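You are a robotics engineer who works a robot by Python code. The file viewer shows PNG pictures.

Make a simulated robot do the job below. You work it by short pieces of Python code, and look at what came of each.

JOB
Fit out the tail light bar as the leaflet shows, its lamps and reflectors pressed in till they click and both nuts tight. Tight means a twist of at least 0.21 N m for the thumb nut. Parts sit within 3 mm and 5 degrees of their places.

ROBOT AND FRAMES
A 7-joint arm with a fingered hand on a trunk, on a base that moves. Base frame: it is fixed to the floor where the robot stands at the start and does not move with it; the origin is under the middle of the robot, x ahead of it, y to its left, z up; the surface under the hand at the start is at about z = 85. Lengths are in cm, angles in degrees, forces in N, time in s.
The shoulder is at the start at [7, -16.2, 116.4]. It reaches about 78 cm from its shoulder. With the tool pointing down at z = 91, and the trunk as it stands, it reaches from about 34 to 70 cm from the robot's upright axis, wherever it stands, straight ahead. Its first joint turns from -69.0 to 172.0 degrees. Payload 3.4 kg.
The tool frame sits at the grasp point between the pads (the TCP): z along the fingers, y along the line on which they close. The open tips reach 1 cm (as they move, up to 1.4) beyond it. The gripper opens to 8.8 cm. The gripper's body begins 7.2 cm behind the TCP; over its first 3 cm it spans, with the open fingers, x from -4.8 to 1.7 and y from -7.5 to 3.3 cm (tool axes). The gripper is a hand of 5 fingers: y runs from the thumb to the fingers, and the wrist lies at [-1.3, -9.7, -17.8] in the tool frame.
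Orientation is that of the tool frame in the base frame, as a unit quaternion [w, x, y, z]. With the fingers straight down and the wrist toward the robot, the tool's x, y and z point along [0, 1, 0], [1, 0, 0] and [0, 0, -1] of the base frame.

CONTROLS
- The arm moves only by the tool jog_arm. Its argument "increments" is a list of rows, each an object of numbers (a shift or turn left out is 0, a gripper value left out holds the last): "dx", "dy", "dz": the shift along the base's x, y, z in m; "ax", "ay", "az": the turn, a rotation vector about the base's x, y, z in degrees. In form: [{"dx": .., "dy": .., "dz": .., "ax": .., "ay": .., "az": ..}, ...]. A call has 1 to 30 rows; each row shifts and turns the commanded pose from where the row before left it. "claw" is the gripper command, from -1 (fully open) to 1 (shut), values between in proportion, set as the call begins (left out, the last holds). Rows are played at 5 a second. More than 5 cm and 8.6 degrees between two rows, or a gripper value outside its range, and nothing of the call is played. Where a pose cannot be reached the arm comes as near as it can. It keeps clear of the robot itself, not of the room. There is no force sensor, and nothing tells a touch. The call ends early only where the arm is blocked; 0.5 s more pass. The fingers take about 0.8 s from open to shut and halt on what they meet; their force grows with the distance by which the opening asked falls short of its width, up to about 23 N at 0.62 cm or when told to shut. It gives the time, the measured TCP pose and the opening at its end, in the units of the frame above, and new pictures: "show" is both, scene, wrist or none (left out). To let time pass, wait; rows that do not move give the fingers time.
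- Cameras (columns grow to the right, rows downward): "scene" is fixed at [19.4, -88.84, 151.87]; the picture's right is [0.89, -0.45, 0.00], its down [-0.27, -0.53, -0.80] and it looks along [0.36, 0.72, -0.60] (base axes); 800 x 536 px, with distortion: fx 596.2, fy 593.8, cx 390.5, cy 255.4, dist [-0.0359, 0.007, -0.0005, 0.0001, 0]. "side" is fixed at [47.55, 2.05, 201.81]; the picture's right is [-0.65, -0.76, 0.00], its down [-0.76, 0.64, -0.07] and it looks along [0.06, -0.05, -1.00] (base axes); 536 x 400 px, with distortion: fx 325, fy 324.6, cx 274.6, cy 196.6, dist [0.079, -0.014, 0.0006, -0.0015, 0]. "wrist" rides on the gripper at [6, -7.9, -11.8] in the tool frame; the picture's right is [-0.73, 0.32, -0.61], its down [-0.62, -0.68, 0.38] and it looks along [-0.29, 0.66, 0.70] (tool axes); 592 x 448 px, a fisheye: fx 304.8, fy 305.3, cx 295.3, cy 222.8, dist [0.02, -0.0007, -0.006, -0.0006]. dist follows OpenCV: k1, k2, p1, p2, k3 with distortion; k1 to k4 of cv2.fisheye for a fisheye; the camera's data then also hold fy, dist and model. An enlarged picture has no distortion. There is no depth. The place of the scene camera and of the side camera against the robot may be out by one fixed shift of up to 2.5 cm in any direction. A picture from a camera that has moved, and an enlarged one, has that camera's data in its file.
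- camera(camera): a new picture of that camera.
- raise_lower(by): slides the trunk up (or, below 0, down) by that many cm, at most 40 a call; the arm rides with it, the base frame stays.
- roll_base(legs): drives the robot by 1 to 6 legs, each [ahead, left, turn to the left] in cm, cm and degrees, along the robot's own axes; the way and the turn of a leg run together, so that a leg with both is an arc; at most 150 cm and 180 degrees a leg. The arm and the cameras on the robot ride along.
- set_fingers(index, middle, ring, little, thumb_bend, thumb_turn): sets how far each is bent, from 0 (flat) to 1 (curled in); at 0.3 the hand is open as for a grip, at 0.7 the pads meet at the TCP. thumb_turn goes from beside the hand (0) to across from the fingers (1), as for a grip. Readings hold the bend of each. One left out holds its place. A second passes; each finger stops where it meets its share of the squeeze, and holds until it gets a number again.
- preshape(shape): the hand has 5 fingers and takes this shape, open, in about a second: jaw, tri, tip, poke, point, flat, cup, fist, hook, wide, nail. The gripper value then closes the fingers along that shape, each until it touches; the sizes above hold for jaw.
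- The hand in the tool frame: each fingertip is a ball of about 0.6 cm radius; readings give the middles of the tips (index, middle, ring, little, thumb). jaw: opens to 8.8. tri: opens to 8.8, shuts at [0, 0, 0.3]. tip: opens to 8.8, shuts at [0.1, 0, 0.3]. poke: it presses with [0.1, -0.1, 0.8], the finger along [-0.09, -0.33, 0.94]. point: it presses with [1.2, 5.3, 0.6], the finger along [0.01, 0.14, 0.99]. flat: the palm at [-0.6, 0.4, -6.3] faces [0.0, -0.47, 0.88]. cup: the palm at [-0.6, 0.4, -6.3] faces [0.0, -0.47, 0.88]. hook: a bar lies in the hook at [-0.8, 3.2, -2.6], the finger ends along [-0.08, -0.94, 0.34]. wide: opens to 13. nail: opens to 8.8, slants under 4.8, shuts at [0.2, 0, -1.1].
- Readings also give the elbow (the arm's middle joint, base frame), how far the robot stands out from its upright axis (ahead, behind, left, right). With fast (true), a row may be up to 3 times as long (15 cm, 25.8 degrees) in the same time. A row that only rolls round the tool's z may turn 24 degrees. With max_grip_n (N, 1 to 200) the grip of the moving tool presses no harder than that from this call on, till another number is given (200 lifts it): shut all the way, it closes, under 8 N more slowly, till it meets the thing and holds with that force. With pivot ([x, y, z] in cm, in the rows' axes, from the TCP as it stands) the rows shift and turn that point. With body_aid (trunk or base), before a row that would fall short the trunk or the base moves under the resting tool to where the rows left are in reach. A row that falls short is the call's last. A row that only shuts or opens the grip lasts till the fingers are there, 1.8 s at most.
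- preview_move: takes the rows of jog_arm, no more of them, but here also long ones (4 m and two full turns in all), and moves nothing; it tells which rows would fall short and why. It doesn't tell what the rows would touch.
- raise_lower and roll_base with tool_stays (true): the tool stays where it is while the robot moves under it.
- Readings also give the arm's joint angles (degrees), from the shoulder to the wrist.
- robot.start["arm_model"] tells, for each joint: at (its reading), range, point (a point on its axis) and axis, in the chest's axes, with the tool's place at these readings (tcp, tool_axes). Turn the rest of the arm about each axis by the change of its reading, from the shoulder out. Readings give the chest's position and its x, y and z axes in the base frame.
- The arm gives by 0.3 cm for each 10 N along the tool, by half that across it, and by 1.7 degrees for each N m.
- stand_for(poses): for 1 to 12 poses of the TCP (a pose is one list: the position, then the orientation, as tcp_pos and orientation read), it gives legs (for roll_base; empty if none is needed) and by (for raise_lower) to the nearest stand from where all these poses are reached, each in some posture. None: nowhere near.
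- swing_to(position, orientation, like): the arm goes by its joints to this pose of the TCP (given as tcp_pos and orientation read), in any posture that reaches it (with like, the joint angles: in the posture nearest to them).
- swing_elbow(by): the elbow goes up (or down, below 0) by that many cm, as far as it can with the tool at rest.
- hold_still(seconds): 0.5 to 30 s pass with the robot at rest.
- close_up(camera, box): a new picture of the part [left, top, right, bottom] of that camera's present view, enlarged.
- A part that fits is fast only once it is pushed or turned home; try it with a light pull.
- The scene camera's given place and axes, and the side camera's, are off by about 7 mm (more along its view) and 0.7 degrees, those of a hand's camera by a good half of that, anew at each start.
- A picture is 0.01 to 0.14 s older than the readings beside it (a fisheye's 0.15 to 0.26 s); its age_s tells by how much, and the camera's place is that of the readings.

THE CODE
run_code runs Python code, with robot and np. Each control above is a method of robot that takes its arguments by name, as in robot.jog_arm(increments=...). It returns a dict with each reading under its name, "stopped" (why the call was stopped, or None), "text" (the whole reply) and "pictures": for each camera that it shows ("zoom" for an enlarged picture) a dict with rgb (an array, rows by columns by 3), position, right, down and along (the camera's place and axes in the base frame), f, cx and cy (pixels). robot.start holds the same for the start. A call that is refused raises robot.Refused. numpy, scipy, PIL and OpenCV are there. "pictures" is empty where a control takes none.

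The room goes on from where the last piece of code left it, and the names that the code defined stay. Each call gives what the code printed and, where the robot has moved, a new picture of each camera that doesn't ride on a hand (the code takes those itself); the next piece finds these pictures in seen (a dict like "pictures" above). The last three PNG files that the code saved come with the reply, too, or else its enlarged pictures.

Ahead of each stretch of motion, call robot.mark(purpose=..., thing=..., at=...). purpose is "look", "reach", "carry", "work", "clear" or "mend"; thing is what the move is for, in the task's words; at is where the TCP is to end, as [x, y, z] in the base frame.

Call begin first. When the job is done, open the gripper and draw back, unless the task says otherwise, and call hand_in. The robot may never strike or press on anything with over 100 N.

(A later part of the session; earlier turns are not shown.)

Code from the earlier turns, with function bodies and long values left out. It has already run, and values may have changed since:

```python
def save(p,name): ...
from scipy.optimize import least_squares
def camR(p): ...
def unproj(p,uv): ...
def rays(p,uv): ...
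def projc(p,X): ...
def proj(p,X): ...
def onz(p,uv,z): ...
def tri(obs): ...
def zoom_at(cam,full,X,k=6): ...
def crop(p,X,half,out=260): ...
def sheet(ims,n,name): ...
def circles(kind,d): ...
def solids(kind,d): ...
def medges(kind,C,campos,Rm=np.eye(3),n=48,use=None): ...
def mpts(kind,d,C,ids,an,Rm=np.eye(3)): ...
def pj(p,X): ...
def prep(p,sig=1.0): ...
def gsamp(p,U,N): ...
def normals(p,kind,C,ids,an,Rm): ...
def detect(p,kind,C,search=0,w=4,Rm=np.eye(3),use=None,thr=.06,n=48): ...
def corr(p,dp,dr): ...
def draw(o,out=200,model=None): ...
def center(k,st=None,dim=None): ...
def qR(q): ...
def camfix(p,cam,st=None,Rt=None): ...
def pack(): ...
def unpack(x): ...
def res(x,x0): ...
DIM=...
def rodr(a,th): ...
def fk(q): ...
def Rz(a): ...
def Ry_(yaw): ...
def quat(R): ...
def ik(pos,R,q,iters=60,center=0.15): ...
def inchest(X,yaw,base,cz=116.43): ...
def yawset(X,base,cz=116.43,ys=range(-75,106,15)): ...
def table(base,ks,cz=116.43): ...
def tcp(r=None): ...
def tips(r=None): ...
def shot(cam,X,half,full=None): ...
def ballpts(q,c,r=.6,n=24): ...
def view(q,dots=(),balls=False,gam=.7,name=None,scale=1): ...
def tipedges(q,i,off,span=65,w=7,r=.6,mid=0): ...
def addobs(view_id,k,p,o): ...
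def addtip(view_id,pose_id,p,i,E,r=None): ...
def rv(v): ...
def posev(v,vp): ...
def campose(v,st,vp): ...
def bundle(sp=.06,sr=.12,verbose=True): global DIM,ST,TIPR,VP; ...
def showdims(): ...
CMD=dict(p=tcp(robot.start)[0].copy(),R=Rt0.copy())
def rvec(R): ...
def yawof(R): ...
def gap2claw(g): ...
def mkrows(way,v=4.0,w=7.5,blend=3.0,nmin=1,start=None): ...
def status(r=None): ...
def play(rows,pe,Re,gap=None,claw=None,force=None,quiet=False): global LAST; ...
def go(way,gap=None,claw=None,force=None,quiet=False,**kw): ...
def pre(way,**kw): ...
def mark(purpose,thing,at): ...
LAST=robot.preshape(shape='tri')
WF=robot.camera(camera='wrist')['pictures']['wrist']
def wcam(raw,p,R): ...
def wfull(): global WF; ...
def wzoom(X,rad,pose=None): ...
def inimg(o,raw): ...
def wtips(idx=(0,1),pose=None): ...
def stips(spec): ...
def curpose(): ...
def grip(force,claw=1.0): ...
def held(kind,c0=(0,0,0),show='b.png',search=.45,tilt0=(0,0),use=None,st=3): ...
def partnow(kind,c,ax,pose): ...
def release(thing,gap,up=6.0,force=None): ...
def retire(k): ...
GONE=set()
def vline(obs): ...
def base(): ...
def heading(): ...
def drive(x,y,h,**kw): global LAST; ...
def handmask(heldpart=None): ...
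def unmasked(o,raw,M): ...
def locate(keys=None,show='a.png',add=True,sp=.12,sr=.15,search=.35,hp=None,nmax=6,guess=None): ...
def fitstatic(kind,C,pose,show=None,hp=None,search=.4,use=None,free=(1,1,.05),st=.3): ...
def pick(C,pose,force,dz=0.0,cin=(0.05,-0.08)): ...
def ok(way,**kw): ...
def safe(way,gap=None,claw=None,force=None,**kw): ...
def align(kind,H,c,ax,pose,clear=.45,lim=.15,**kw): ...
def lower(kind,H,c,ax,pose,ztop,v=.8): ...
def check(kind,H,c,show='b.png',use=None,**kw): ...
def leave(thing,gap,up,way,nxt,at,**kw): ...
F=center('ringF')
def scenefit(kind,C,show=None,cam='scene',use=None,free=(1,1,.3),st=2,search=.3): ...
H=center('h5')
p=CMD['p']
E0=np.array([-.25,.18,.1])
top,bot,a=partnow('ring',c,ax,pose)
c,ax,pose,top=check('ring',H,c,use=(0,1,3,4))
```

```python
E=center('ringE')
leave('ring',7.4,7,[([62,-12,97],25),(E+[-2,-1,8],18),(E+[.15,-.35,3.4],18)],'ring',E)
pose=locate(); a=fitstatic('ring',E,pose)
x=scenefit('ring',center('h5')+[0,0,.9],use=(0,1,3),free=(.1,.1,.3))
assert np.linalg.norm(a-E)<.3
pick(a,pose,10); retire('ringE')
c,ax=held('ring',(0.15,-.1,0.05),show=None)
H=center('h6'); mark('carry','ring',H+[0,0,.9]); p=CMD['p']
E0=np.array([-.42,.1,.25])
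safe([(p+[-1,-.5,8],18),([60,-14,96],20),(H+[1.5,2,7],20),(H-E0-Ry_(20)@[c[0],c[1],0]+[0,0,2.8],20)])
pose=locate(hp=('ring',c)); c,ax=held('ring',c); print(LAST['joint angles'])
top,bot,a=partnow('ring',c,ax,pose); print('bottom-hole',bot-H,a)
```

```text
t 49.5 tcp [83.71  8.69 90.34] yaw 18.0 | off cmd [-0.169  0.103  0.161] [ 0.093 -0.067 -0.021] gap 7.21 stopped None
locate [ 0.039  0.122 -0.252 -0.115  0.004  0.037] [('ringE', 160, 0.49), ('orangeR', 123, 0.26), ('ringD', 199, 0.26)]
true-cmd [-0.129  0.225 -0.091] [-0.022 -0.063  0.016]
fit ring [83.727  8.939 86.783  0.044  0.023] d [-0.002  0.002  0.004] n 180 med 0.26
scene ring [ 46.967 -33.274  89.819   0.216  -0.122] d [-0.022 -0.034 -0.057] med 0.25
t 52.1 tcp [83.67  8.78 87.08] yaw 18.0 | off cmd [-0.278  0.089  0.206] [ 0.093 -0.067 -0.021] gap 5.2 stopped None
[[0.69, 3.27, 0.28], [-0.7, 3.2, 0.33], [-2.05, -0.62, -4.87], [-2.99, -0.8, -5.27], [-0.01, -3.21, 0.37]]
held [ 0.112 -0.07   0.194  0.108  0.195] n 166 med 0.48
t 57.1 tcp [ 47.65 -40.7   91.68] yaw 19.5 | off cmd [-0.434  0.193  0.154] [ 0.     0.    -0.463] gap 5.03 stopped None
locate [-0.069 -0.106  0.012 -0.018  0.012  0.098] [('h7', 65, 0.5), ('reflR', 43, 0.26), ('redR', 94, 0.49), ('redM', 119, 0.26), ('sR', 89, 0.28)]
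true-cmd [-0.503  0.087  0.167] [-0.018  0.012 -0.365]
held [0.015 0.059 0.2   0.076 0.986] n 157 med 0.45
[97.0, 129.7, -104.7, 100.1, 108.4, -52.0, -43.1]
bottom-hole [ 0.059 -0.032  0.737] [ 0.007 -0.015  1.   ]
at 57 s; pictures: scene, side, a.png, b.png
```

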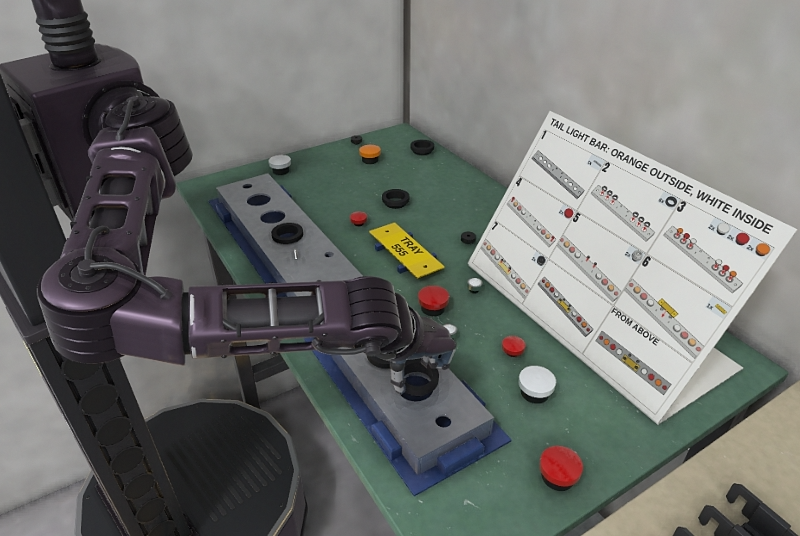

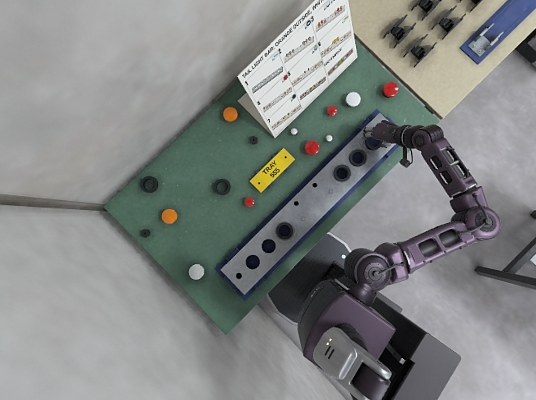

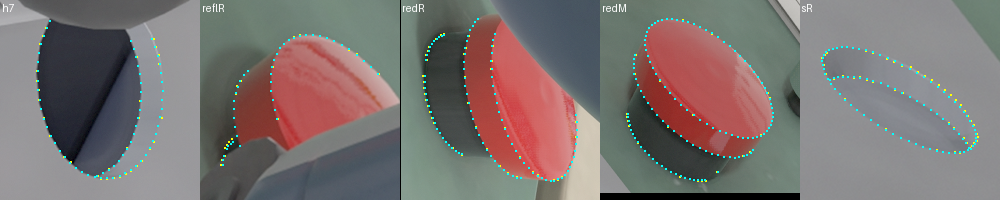

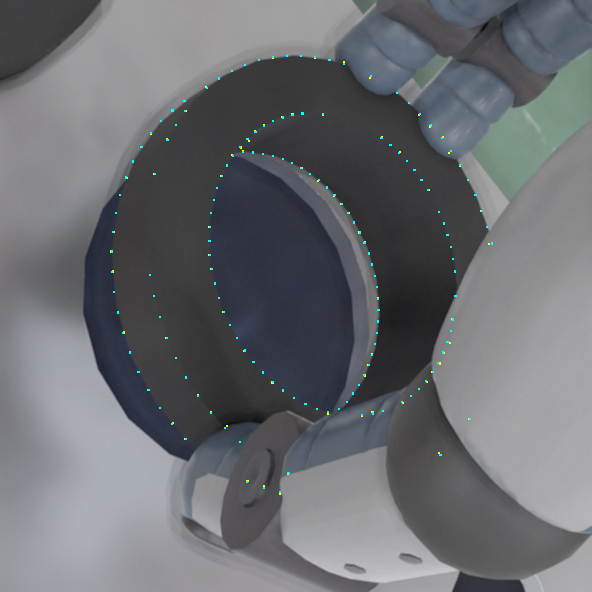

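```python
lower('ring',H,c,ax,pose,H[2]+.88); GONE.add('h6')
c,ax,pose,top=check('ring',H,c,use=(0,1,3,4))
table((13.7,7.1,48),['ringD','nutL','orangeL','ringC'])
table((16,7,38),['ringD','nutL','orangeL','ringC'])
table((3,0,10),['ringC','h1','h2','h3','h4','h5','h6','whiteL','redM','whiteR','redR','h0','h7','nutR'])
```

```text
t 58.6 tcp [ 47.82 -40.55  90.53] yaw 19.6 | off cmd [-0.204  0.311  0.64 ] [ 0.15  -0.385 -0.369] gap 5.15 stopped None
locate [-0.008 -0.068  0.035 -0.061 -0.054 -0.026] [('h7', 80, 0.28), ('reflR', 39, 0.26), ('redM', 119, 0.25), ('redR', 80, 0.28)]
true-cmd [-0.213  0.243  0.675] [ 0.089 -0.439 -0.395]
held [-0.054  0.196  0.108 -1.699 -0.48 ] n 115 med 0.6
top-hole [0.456 0.11  1.482] [-0.038 -0.004  0.999]
base (13.7, 7.1, 48) 116.43 shoulder [30.349  1.529]
        -75-60-45-30-15  0 15 30 45 60 75 90105
ringD     .  .  . 13 17 24 32 39 41 27  .  .  .
nutL      .  .  .  1  6 11 18 26 35 41 39 29 14
orangeL   .  0  0  0  3  7 15 24 33 41 41 34 22
ringC     .  .  .  .  0  9 21 23 28 33 38 37 27
base (16, 7, 38) 116.43 shoulder [31.428 -1.377]
        -75-60-45-30-15  0 15 30 45 60 75 90105
ringD     .  .  .  . 16 22 30 37 39 27  .  .  .
nutL      .  .  .  0  6 11 17 25 33 39 37 28  .
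orangeL   .  .  0  2  4  8 14 22 31 38 40 33 22
ringC     .  0  0  0  0  5 16 22 25 31 37 38 28
base (3, 0, 10) 116.43 shoulder [ 12.689 -14.64 ]
        -75-60-45-30-15  0 15 30 45 60 75 90105
ringC     .  .  . 10 16 23 30 36 36 27  .  .  .
h1        .  .  1  3  5  6  8 12 18 26 33 37 32
h2        1  5  5  5  4  5  6 11 17 20 25 31 31
h3        0  1  5  3  2  2  5  9 11 15 20 26 29
h4        .  .  .  0  8 11 15 20 26 32 28 18  8
h5        .  .  0 12 18 21 26 32 37 29 19  9  0
h6        .  0 11 20 30 35 35 34 29 19  8  0  .
whiteL    .  .  .  .  .  .  .  2  6  7  5  .  .
redM      0  0  4 11 20 31 40 44 39 29 17  5  0
whiteR    8 17 28 37 43 42 32  .  .  .  .  .  .
redR     24 32 35 39 30  .  .  .  .  .  .  .  .
h0        .  .  .  .  1  5  8 12 18 26 32 33 31
h7        0  9 18 27 27 33 31 29 20  9  0  .  .
nutR      .  .  9 20 27 34 39 29  .  .  .  .  .
at 59 s; pictures: scene, side, b.png
```

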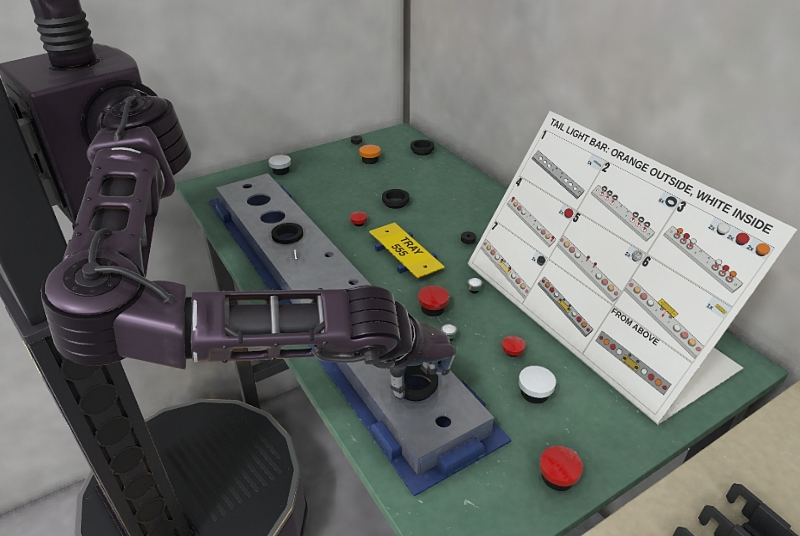

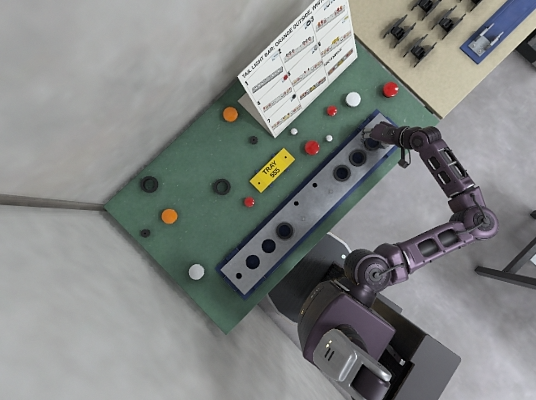

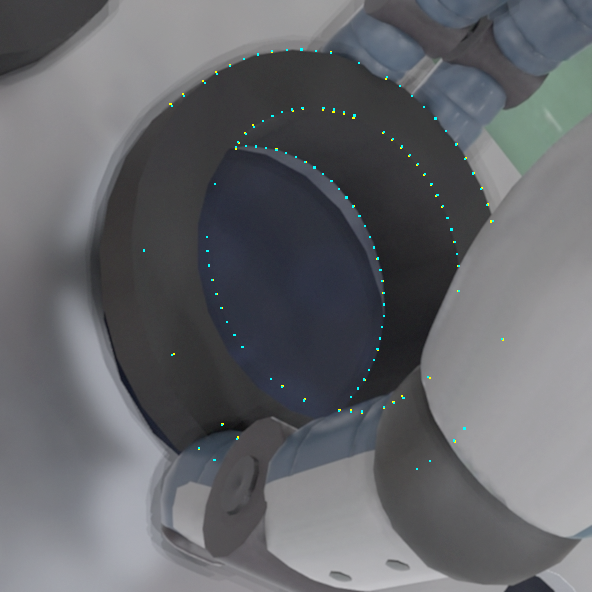

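```python
print(LAST['fingertips'])
c,ax=held('ring',(0.05,0.1,0.1),tilt0=(-5,0),st=8,search=.2)
top,bot,a=partnow('ring',c,ax,pose); print(top-H,bot-H,a)
q=shot('scene',H+[0,0,1],4); Rm=pose[1]@rv([0,0,0]); 
v=np.cross([0,0,1],a); Rm=rv(np.degrees(v)); ids,an=medges('ring',top,q['position'],Rm); i2,a2=medges('hb',H,q['position'])
view(q,[pj(q,mpts('ring',DIM['ring'],top,ids,an,Rm)),pj(q,mpts('hb',DIM['hb'],H,i2,a2))],name='c.png',gam=.5)
```

```text
[[0.77, 3.13, 0.29], [-0.7, 3.12, 0.32], [-2.13, -0.35, -5.48], [-3.08, -0.48, -5.83], [0.07, -3.32, 0.35]]
held [ 0.06  -0.038 -0.06  -3.656 -0.705] n 163 med 0.43
[0.196 0.138 1.648] [ 0.324  0.158 -0.126] [-0.072 -0.011  0.997]
at 59 s; pictures: b.png, c.png
```

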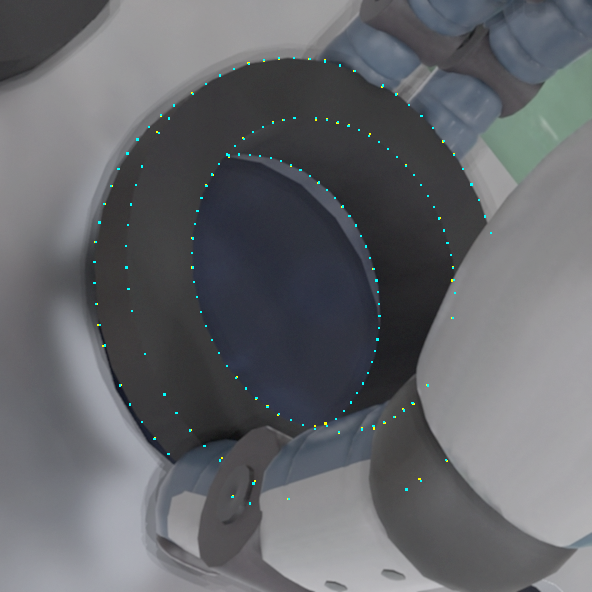

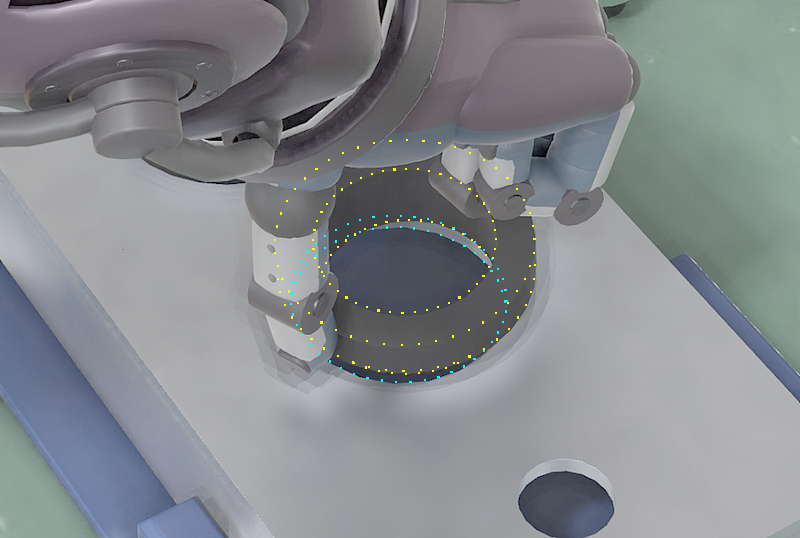

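```python
mark('mend','ring',H+[0,0,.9]); p=CMD['p']
go([(p+[-.02,-.02,.6],None),(p+[-.17,-.1,.62],None)],v=.4,blend=.1)
pose=locate(hp=('ring',c),show=None); c,ax=held('ring',c,tilt0=(-3,0),st=6,search=.2)
top,bot,a=partnow('ring',c,ax,pose); print(top-H,bot-H,a)
```

```text
t 59.7 tcp [ 47.49 -40.73  90.87] yaw 19.6 | off cmd [-0.364  0.231  0.36 ] [ 0.282 -0.197 -0.369] gap 5.09 stopped None
locate [ 0.289 -0.004 -0.176 -0.217  0.123  0.058] [('h7', 74, 0.48), ('reflR', 42, 0.24), ('redR', 83, 0.27), ('redM', 120, 0.26)]
true-cmd [-0.076  0.227  0.184] [ 0.065 -0.074 -0.311]
held [ 0.003  0.027  0.011 -3.253  0.787] n 160 med 0.37
[ 0.244 -0.01   1.707] [ 0.334  0.049 -0.069] [-0.05  -0.033  0.998]
at 60 s; pictures: scene, side, b.png
```

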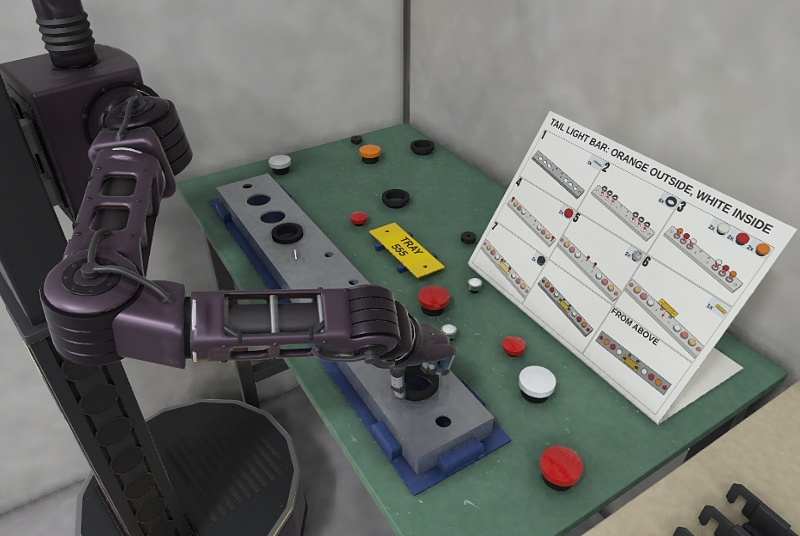

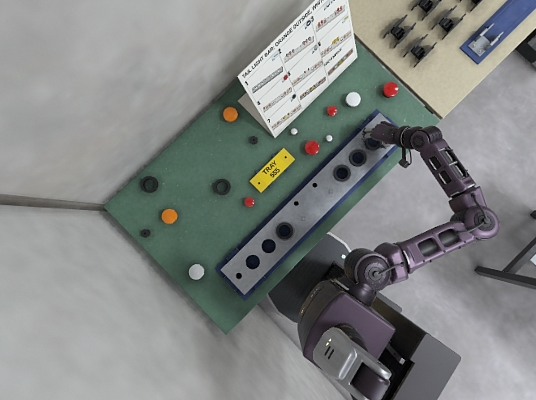

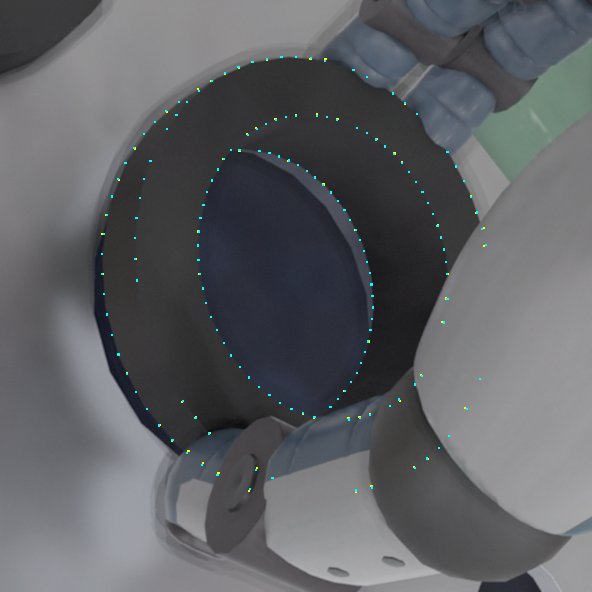

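```python
r=robot.camera(camera='wrist'); print(r['text'], r.keys()); print(r['pictures']['wrist']['position'],WF['position'],r['pictures']['wrist']['age_s'])
pose=locate(hp=('ring',c),add=False); c,ax=held('ring',c,tilt0=(-3,0),st=6,search=.2)
top,bot,a=partnow('ring',c,ax,pose); print(top-H,bot-H,a)
q=shot('scene',H+[0,0,1],4); Rm=rv(np.degrees(np.cross([0,0,1],a))); ids,an=medges('ring',top,q['position'],Rm); i2,a2=medges('hb',H,q['position'])
view(q,[pj(q,mpts('ring',DIM['ring'],top,ids,an,Rm)),pj(q,mpts('hb',DIM['hb'],H,i2,a2))],name='c.png',gam=.5)
```

```text
taken dict_keys(['stopped', 'text', 'taken', 'pictures'])
[ 37.93 -37.74 102.32] [ 37.93 -37.74 102.32] 0.229
locate [ 0.289 -0.004 -0.176 -0.219  0.121  0.057] [('h7', 74, 0.49), ('reflR', 42, 0.25), ('redR', 83, 0.28), ('redM', 119, 0.25)]
true-cmd [-0.076  0.227  0.184] [ 0.062 -0.077 -0.312]
held [-0.001  0.032  0.019 -3.318  0.815] n 161 med 0.3
[ 0.25  -0.012  1.699] [ 0.34   0.049 -0.077] [-0.051 -0.034  0.998]
at 60 s; pictures: a.png, b.png, c.png
```

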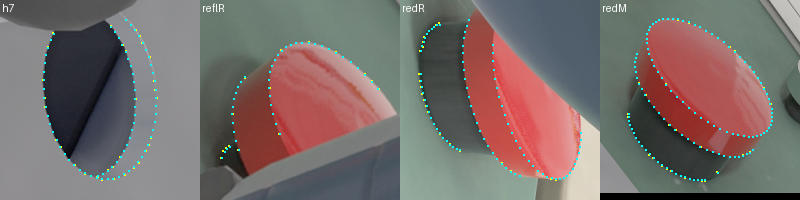

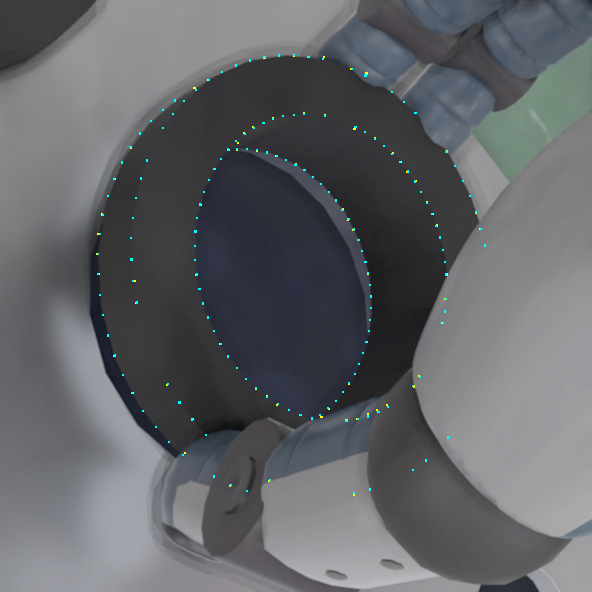

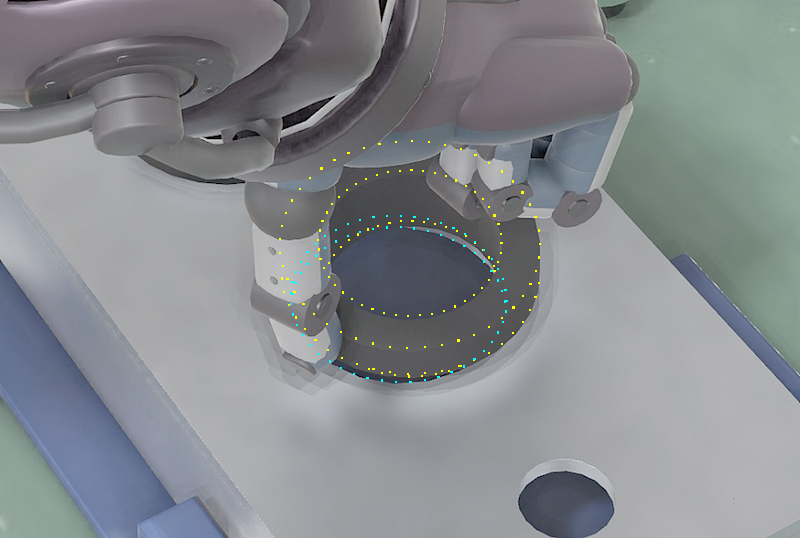

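```python
go([(CMD['p']+[-.32,-.04,0],None)],v=.15)
pose=locate(hp=('ring',c),show=None); c,ax=held('ring',c,tilt0=(-3,0),st=6,search=.2)
top,bot,a=partnow('ring',c,ax,pose); print(top-H,bot-H,a)
```

```text
t 60.8 tcp [ 47.17 -40.8   90.72] yaw 19.6 | off cmd [-0.364  0.201  0.21 ] [ 0.188 -0.132 -0.369] gap 5.03 stopped None
locate [ 0.253 -0.055 -0.068 -0.196  0.154  0.011] [('h7', 65, 0.47), ('reflR', 47, 0.25), ('redR', 76, 0.29), ('redM', 119, 0.25)]
true-cmd [-0.112  0.146  0.143] [-0.009  0.022 -0.358]
held [-0.005  0.101  0.028 -2.565  1.227] n 164 med 0.47
[-0.04  -0.114  1.648] [ 0.021 -0.052 -0.129] [-0.035 -0.035  0.999]
at 61 s; pictures: scene, side, b.png
```

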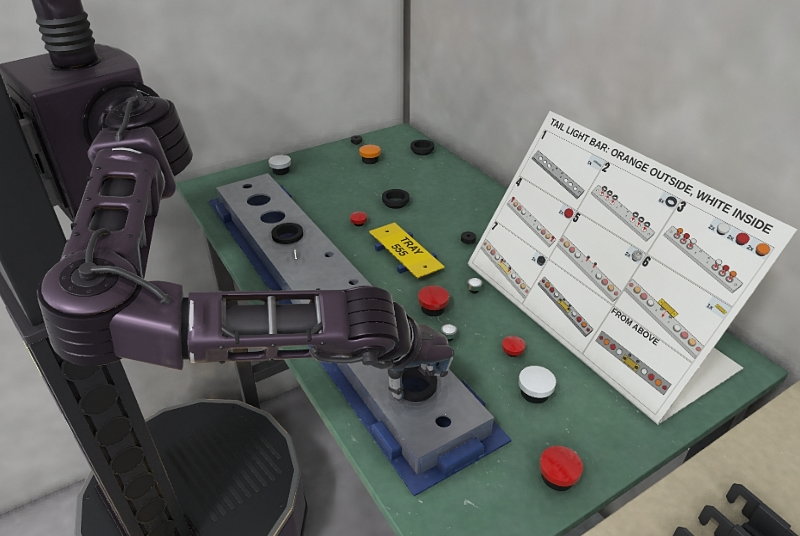

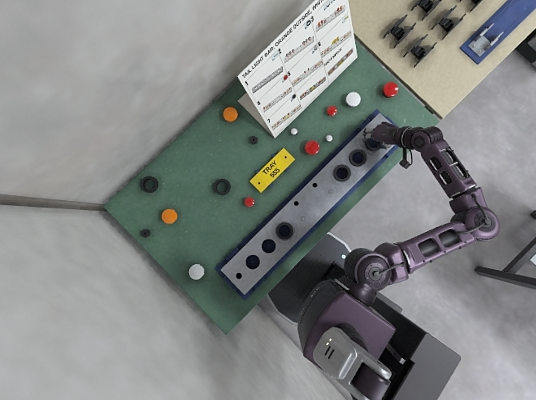

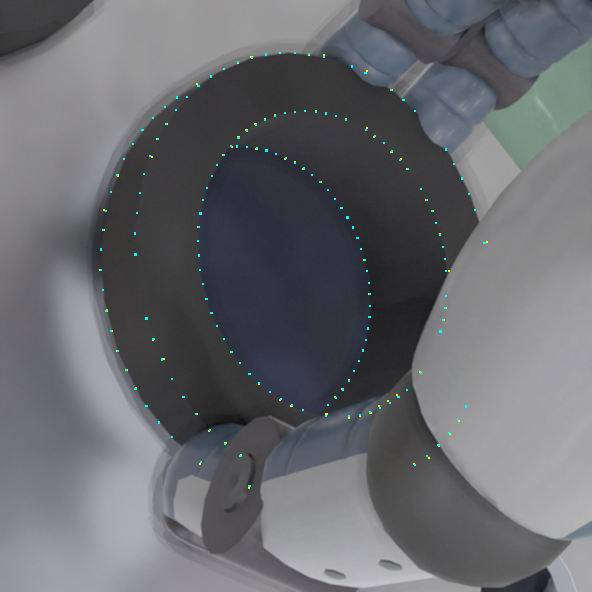

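```python
go([(CMD['p']+[0,.04,-.74],None)],v=.5)
c,ax,pose,top=check('ring',H,c,use=(0,1,3,4))
```

```text
t 61.9 tcp [ 47.3  -40.68  90.09] yaw 19.6 | off cmd [-0.234  0.281  0.32 ] [ 0.188 -0.132 -0.369] gap 5.16 stopped None
locate [ 0.097 -0.095 -0.013 -0.226  0.195 -0.016] [('h7', 70, 0.47), ('reflR', 47, 0.23), ('redR', 73, 0.49), ('redM', 120, 0.26)]
true-cmd [-0.138  0.186  0.307] [-0.039  0.063 -0.385]
held [-0.036  0.055  0.031 -2.462  0.373] n 159 med 0.47
top-hole [-0.098 -0.079  1.071] [-0.037 -0.02   0.999]
at 62 s; pictures: scene, side, b.png
```

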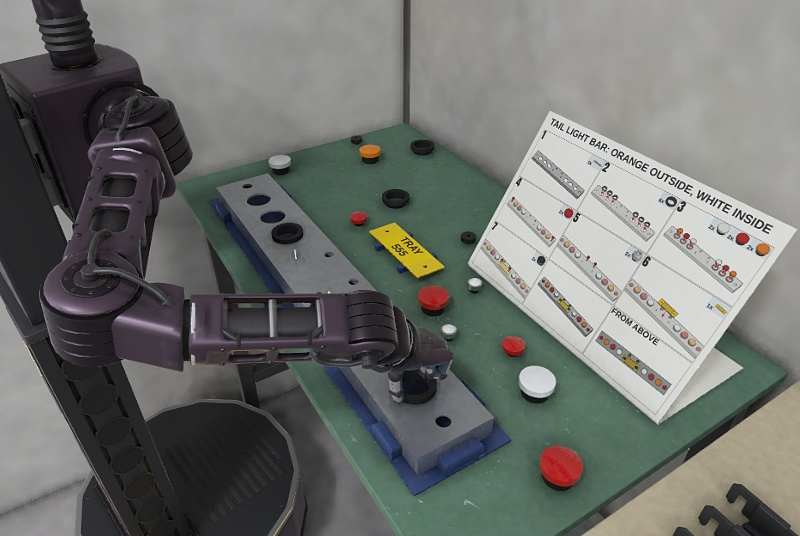

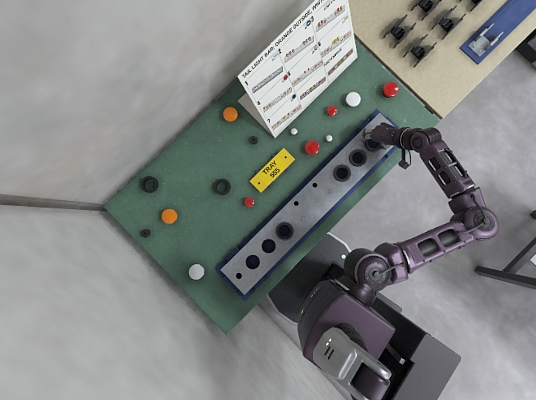

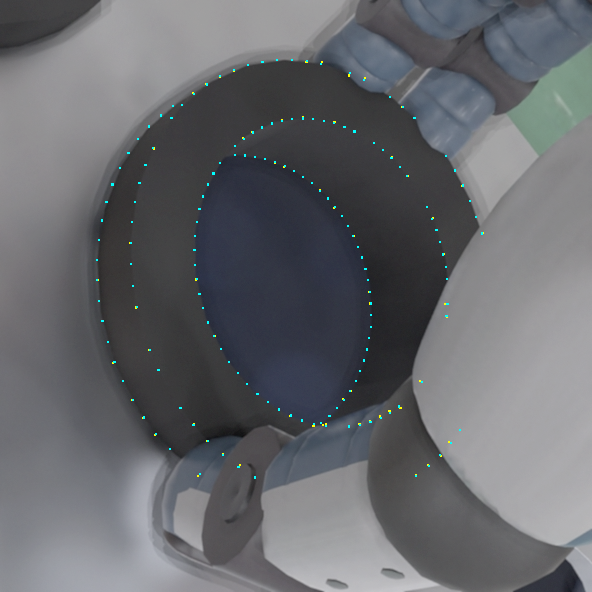

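```python
release('ring',7.4,7)
D=center('ringD'); mark('reach','ring',D)
b=base(); drive(b[0],b[1],48)
x=scenefit('ring',center('h6')+[0,0,.9],'c.png',use=(0,1,3),free=(.1,.1,.3))
safe([([76,10,97],40),(D+[-2,-1.5,8],35),(D+[.15,-.2,3.3],35)])
pose=locate(); a=fitstatic('ring',D,pose); save(WF,'b.png')
```

```text
t 64.4 tcp [ 47.36 -40.82  96.94] yaw 19.7 | off cmd [-0.174  0.141  0.17 ] [ 0.066  0.094 -0.303] gap 7.62 stopped None
base [13.71  6.85 47.6 ] 47.70318718980626 None
t 66.3 tcp [ 67.6  -15.14  96.94] yaw 52.2 | off cmd [-0.223  0.024  0.17 ] [-0.072  0.145 -0.303] gap 7.62 stopped None
scene ring [ 47.526 -40.736  89.812   0.246  -0.075] d [-0.033 -0.024 -0.064] med 0.24
t 70.4 tcp [86.92 27.43 90.16] yaw 34.6 | off cmd [-0.217 -0.002  0.081] [-0.199  0.362 -0.437] gap 7.62 stopped None
locate [-0.074  0.173  0.058 -0.    -0.068  0.001] [('ringD', 161, 0.45)]
true-cmd [-0.292  0.171  0.139] [-0.199  0.294 -0.436]
fit ring [86.982 27.625 86.795  0.087  0.065] d [-0.006 -0.007  0.016] n 183 med 0.3
at 70 s; pictures: scene, side, c.png, a.png, b.png
```

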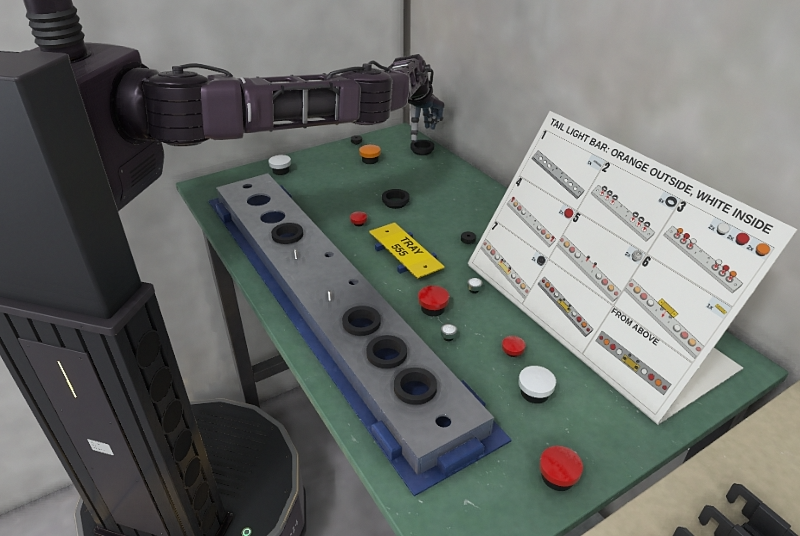

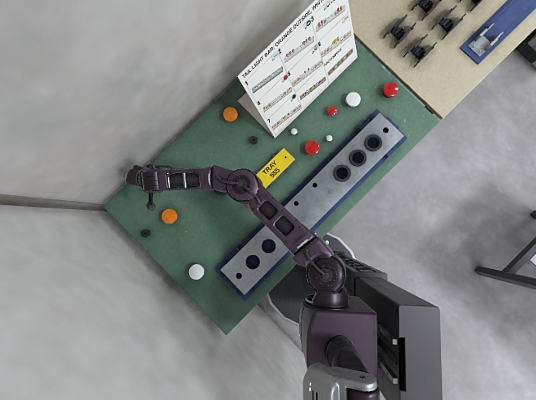

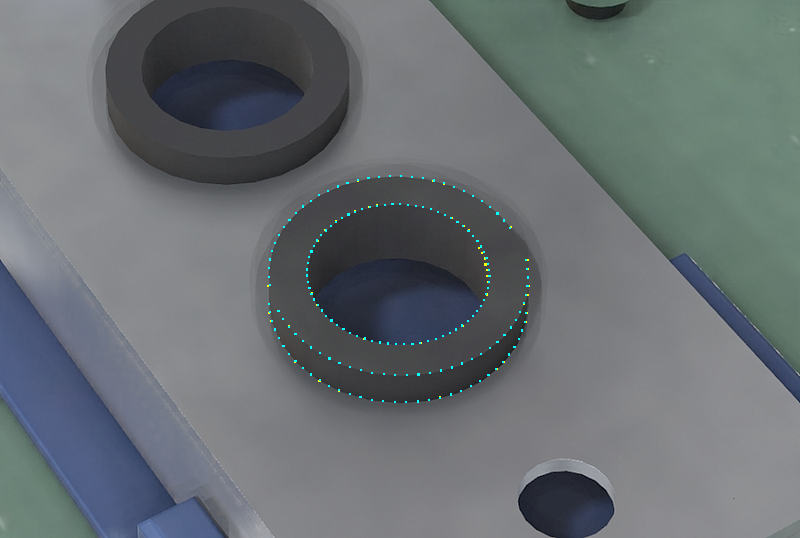

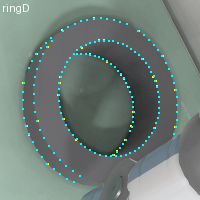

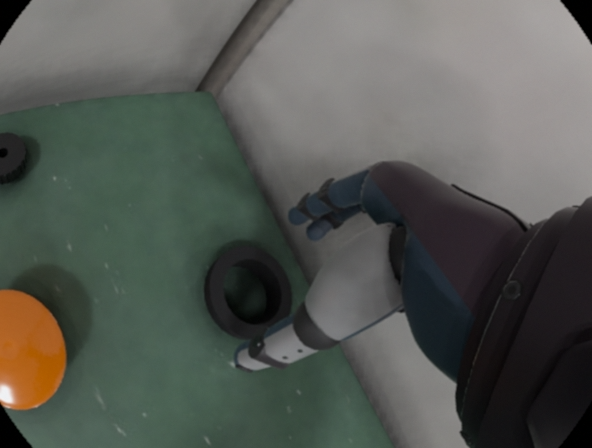

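```python
pick(a,pose,10,dz=-.08); retire('ringD')
c,ax=held('ring',(0.15,-.1,0.0),show=None)
H=center('h1'); mark('carry','ring',H+[0,0,.9]); p=CMD['p']
safe([(p+[-1,-.5,8.5],35),([63,20,96.5],45)])
table((0,-2,22),['ringC','h1','h2','h3','h4','h5','h6','whiteL','redM','whiteR','redR','h0','h7','nutR','sL','sR'])
```

```text
t 73.3 tcp [87.23 27.42 86.73] yaw 34.6 | off cmd [-0.138 -0.039  0.154] [-0.15   0.208 -0.437] gap 5.03 stopped None
[[0.73, 3.19, 0.48], [-0.86, 2.92, 0.3], [-2.07, -0.61, -4.98], [-3.07, -0.74, -5.66], [0.03, -3.29, 0.29]]
held [ 0.354 -0.04  -0.082  0.004  0.144] n 173 med 0.5
t 76.8 tcp [62.92 20.2  96.64] yaw 44.6 | off cmd [-0.08  0.2   0.14] [ 0.106 -0.044 -0.39 ] gap 5.01 stopped None
base (0, -2, 22) 116.43 shoulder [ 12.521 -14.305]
        -75-60-45-30-15  0 15 30 45 60 75 90105
ringC     .  .  . 11 17 24 31 37 38 26  .  .  .
h1        0  0  2  4  5  6  7 11 18 26 33 37 33
h2        1  4  5  4  3  3  5 10 17 20 25 31 32
h3        .  1  3  1  0  0  3  9 11 15 20 26 31
h4        .  .  7  1  9 11 15 21 27 33 27 18  9
h5        6  2  2 12 18 22 27 32 32 25 16  8  0
h6        1  3 11 20 23 27 29 29 22 14  6  0  .
whiteL    .  .  .  .  .  0  9 15 18 20 18  .  .
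redM      0  0  3  9 21 32 42 43 42 32 20  6  0
whiteR   14 21 31 33 36 39 26  .  .  .  .  .  .
redR     26 29 26 24 18  .  .  .  .  .  .  .  .
h0        .  .  0  1  4  6  9 12 18 26 33 36 32
h7        3 11 15 24 26 27 29 22 14  6  .  .  .
nutR      .  .  . 21 29 36 39 27  .  .  .  .  .
sL        0  0  0  0  0  3 11 14 18 23 29 33 23
sR        .  .  .  0  0 11 14 18 23 29 35 27 16
at 77 s; pictures: scene, side, 316_zoom.png
```

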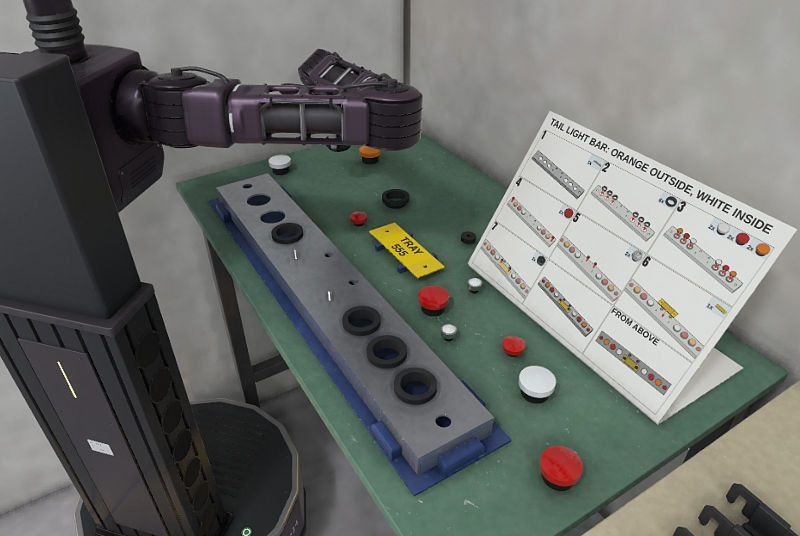

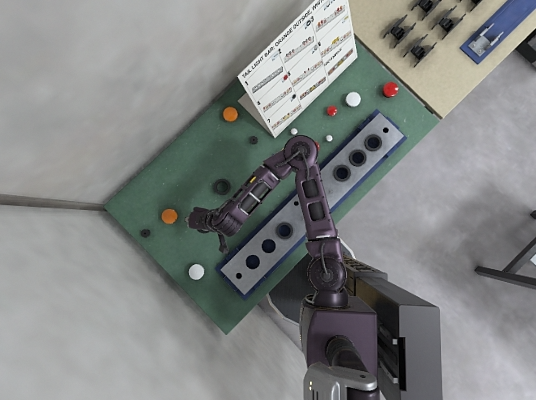

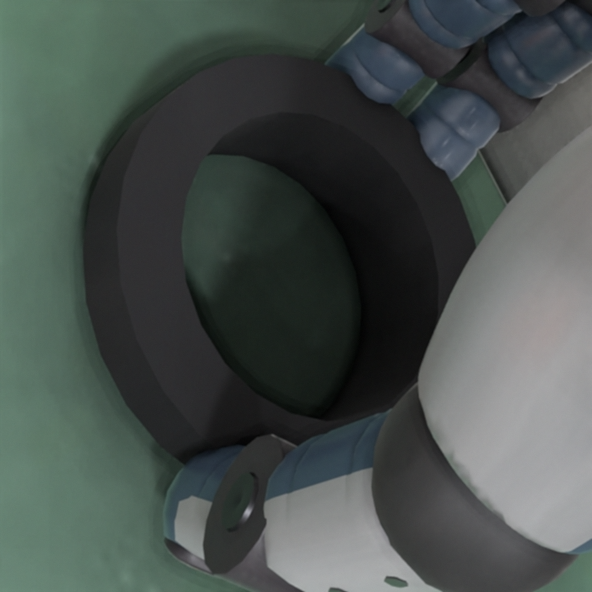

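```python
def drive(x,y,h,stay=False):
    global LAST
    b=base(); b[2]=heading(); th=h-b[2]; D=Rz(-b[2])@[x-b[0],y-b[1],0]; a=np.radians(th)/2
    v=Rz(-th/2)@D*(a/np.sin(a) if abs(a)>1e-6 else 1); p0,R0=tcp()
    LAST=robot.roll_base(legs=[[float(v[0]),float(v[1]),float(th)]],**({'tool_stays':True} if stay else {}))
    p,R=tcp(); CMD['p']=p.copy(); CMD['R']=(Rz(yawof(R)-yawof(CMD['R'])))@CMD['R']
    print('base',base(),heading(),LAST['stopped']); status()
drive(0,-2,22,stay=True); print(LAST['joint angles'],LAST['elbow'])
c,ax=held('ring',c,show=None)
safe([(H+[3,1,7],45),(H-Ry_(45)@[c[0],c[1],0]+[0,0,2.7],45)])
pose=locate(hp=('ring',c)); c,ax=held('ring',c); print(LAST['joint angles'])
top,bot,a=partnow('ring',c,ax,pose); print('bottom-hole',bot-H,a)
```

```text
base [ 0.23 -2.11 21.  ] 21.217278355405213 None
t 81.3 tcp [63.26 19.41 96.65] yaw 44.3 | off cmd [0. 0. 0.] [-0.256 -0.017  0.   ] gap 5.01 stopped None
[86.2, 19.2, -86.5, 62.3, 71.2, -56.0, 24.4] [43.07, -10.36, 114.65]
held [ 0.357 -0.084 -0.059 -0.501 -0.491] n 162 med 0.48
t 83.5 tcp [43.36 16.91 91.68] yaw 44.8 | off cmd [-0.102 -0.046  0.004] [-0.062  0.15  -0.178] gap 5.01 stopped None
locate [ 0.073  0.002 -0.003 -0.089  0.058 -0.048] [('h0', 94, 0.49), ('h2', 99, 0.52), ('whiteL', 120, 0.27), ('reflL', 119, 0.32)]
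true-cmd [-0.028 -0.044  0.001] [-0.151  0.208 -0.226]
held [ 0.366 -0.08  -0.053 -0.475 -0.444] n 158 med 0.49
[83.8, 29.6, -96.7, 116.7, 45.6, -69.9, 72.7]
bottom-hole [-0.018 -0.037  0.976] [-0.008  0.002  1.   ]
at 83 s; pictures: scene, side, a.png, b.png
```

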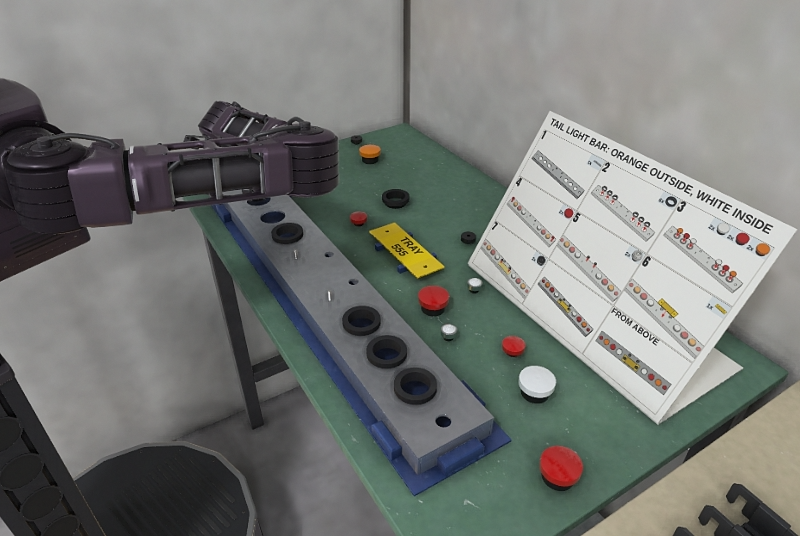

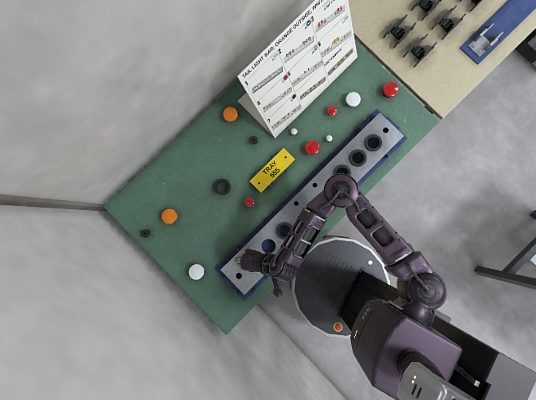

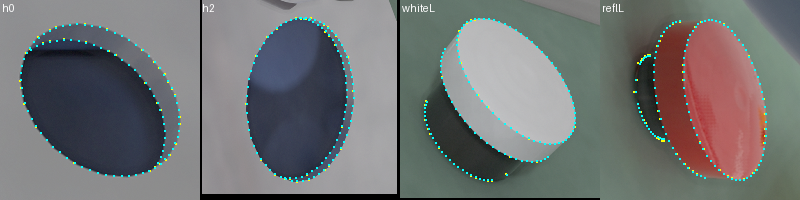

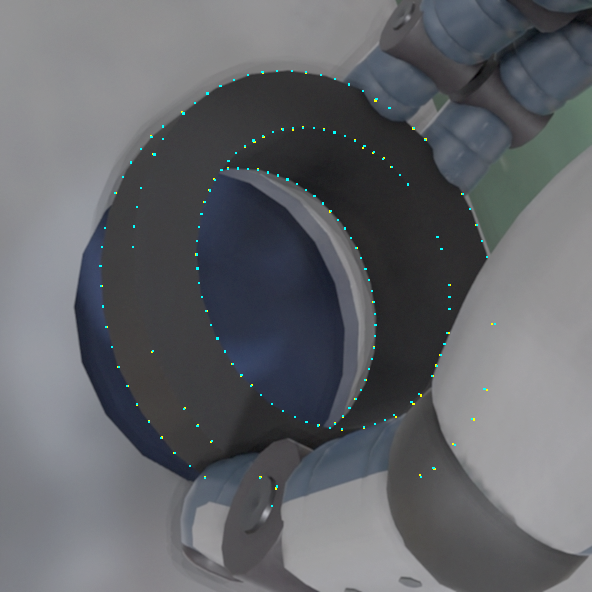

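```python
def approach(kind,H,c,ax,pose,clear=.2,tol=.07,nmax=5,hkw={},**kw):
    """lower till the part's bottom is just above H, and centre it there"""
    for i in range(nmax):
        top,bot,a=partnow(kind,c,ax,pose); d=H-bot; lat=np.hypot(*d[:2])
        if i>0 and lat<tol: break
        dz=d[2]+clear; dz=dz if abs(dz)>.08 else 0; dd=d[:2]*(1 if lat>.04 else 0)
        go([(CMD['p']+[dd[0],dd[1],dz],None)],v=.5 if i==0 else .15,quiet=True)
        pose=locate(hp=(kind,c),show=None,**kw); c,ax=held(kind,c,show=None,search=.2,**hkw)
        top,bot,a=partnow(kind,c,ax,pose); print('  >> bottom-hole',bot-H,a)
    return c,ax,pose
def sink(kind,c,ax,pose,ztop,v=.5):
    top,bot,a=partnow(kind,c,ax,pose); go([(CMD['p']+[0,0,ztop-top[2]],None)],v=v)
c,ax,pose=approach('ring',H,c,ax,pose)
sink('ring',c,ax,pose,H[2]+1.02); GONE.add('h1')
c,ax,pose,top=check('ring',H,c,use=(0,1,3,4))
```

```text
locate [-0.034  0.015  0.159 -0.121  0.075 -0.027] [('h0', 94, 0.27), ('h2', 99, 0.52), ('whiteL', 120, 0.25), ('reflL', 118, 0.48), ('orangeL', 28, 0.26)]
true-cmd [ 0.006 -0.058  0.089] [-0.183  0.225 -0.205]
held [ 0.37  -0.079 -0.054 -0.504 -0.367] n 166 med 0.37
  >> bottom-hole [ 0.031 -0.009  0.289] [-0.007  0.002  1.   ]
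t 85.8 tcp [43.55 16.94 90.1 ] yaw 44.8 | off cmd [ 0.071 -0.053  0.248] [-0.062  0.15  -0.178] gap 5.01 stopped None
locate [-0.107 -0.003 -0.154 -0.107  0.064 -0.025] [('h0', 94, 0.5), ('h2', 99, 0.5), ('whiteL', 120, 0.25), ('reflL', 97, 0.49), ('orangeL', 40, 0.26)]
true-cmd [-0.036 -0.056  0.094] [-0.169  0.214 -0.203]
held [ 0.373 -0.083 -0.059 -0.404 -0.315] n 167 med 0.28
top-hole [-0.028 -0.005  1.03 ] [-0.005  0.002  1.   ]
at 86 s; pictures: scene, side, b.png
```

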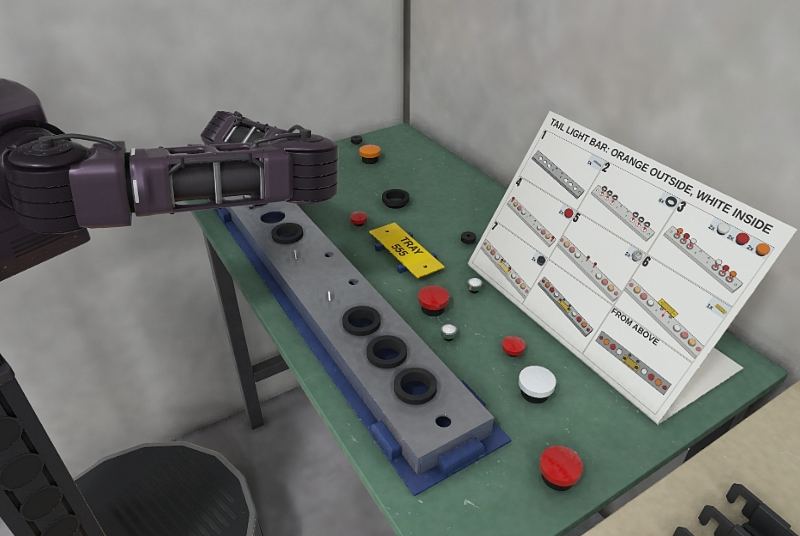

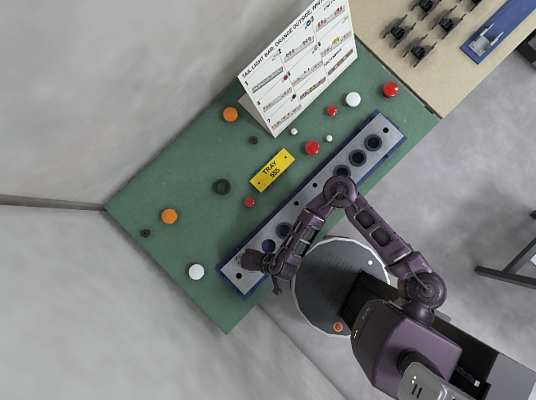

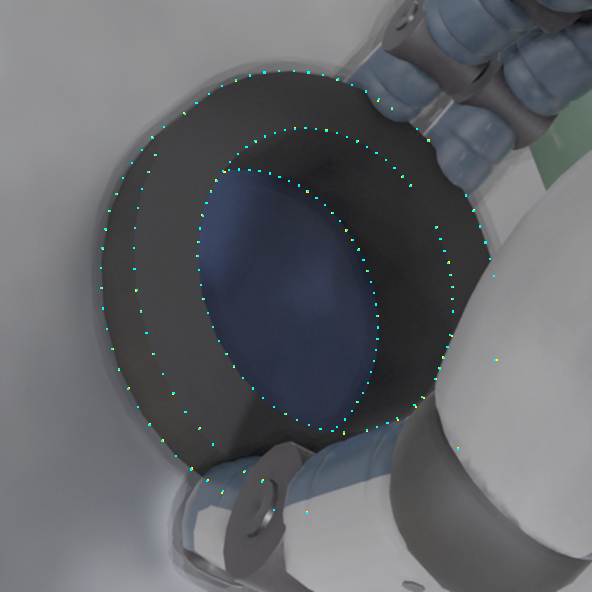

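```python
Cc=center('ringC')
leave('ring',7.4,6,[(Cc+[-4,1,8.5],30),(Cc+[0,0,3.4],30)],'ring',Cc)
pose=locate(); a=fitstatic('ring',Cc,pose)
assert np.linalg.norm(a-Cc)<.3
pick(a,pose,10,dz=-.05,cin=(-.08,-.08)); retire('ringC')
c,ax=held('ring',(0.1,-.1,0.05),show=None)
H=center('h2'); mark('carry','ring',H+[0,0,.9]); p=CMD['p']
safe([(p+[-1,0,8.5],30),(H+[2,0,7],42),(H-Ry_(42)@[c[0],c[1],0]+[0,0,2.6],42)])
pose=locate(hp=('ring',c)); c,ax=held('ring',c); print(LAST['joint angles'])
top,bot,a=partnow('ring',c,ax,pose); print('bottom-hole',bot-H,a)
```

```text
t 90.6 tcp [69.97  8.95 90.14] yaw 29.8 | off cmd [-0.064  0.042 -0.039] [-0.157 -0.042 -0.158] gap 7.43 stopped None
locate [ 0.004  0.024 -0.107 -0.123  0.052  0.04 ] [('ringC', 161, 0.27), ('orangeL', 117, 0.25)]
true-cmd [-0.06   0.067 -0.146] [-0.28   0.01  -0.118]
fit ring [70.032  8.906 86.785  0.039  0.035] d [-0.002 -0.001  0.006] n 180 med 0.26
t 93.6 tcp [70.11  8.98 87.05] yaw 29.8 | off cmd [-0.012  0.031  0.169] [-0.157 -0.042 -0.158] gap 5.15 stopped None
[[0.67, 3.03, 0.34], [-0.69, 3.1, 0.32], [-2.06, -0.57, -5.05], [-3.03, -0.67, -5.59], [0.0, -3.29, 0.27]]
held [-0.009 -0.024  0.058  0.049 -0.072] n 157 med 0.49
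t 96.2 tcp [43.56  9.84 91.75] yaw 41.8 | off cmd [-0.173  0.149  0.174] [-0.035 -0.361 -0.158] gap 5.16 stopped None
locate [ 0.223  0.034  0.197  0.014  0.036 -0.047] [('h0', 94, 0.26), ('whiteL', 124, 0.25)]
true-cmd [0.05  0.183 0.371] [-0.021 -0.324 -0.205]
held [ 0.021 -0.069  0.073 -0.311  0.474] n 151 med 0.48
[84.9, 42.4, -99.5, 127.8, 42.8, -69.5, 74.9]
bottom-hole [0.004 0.192 1.119] [-0.004 -0.009  1.   ]
at 96 s; pictures: scene, side, a.png, b.png
```

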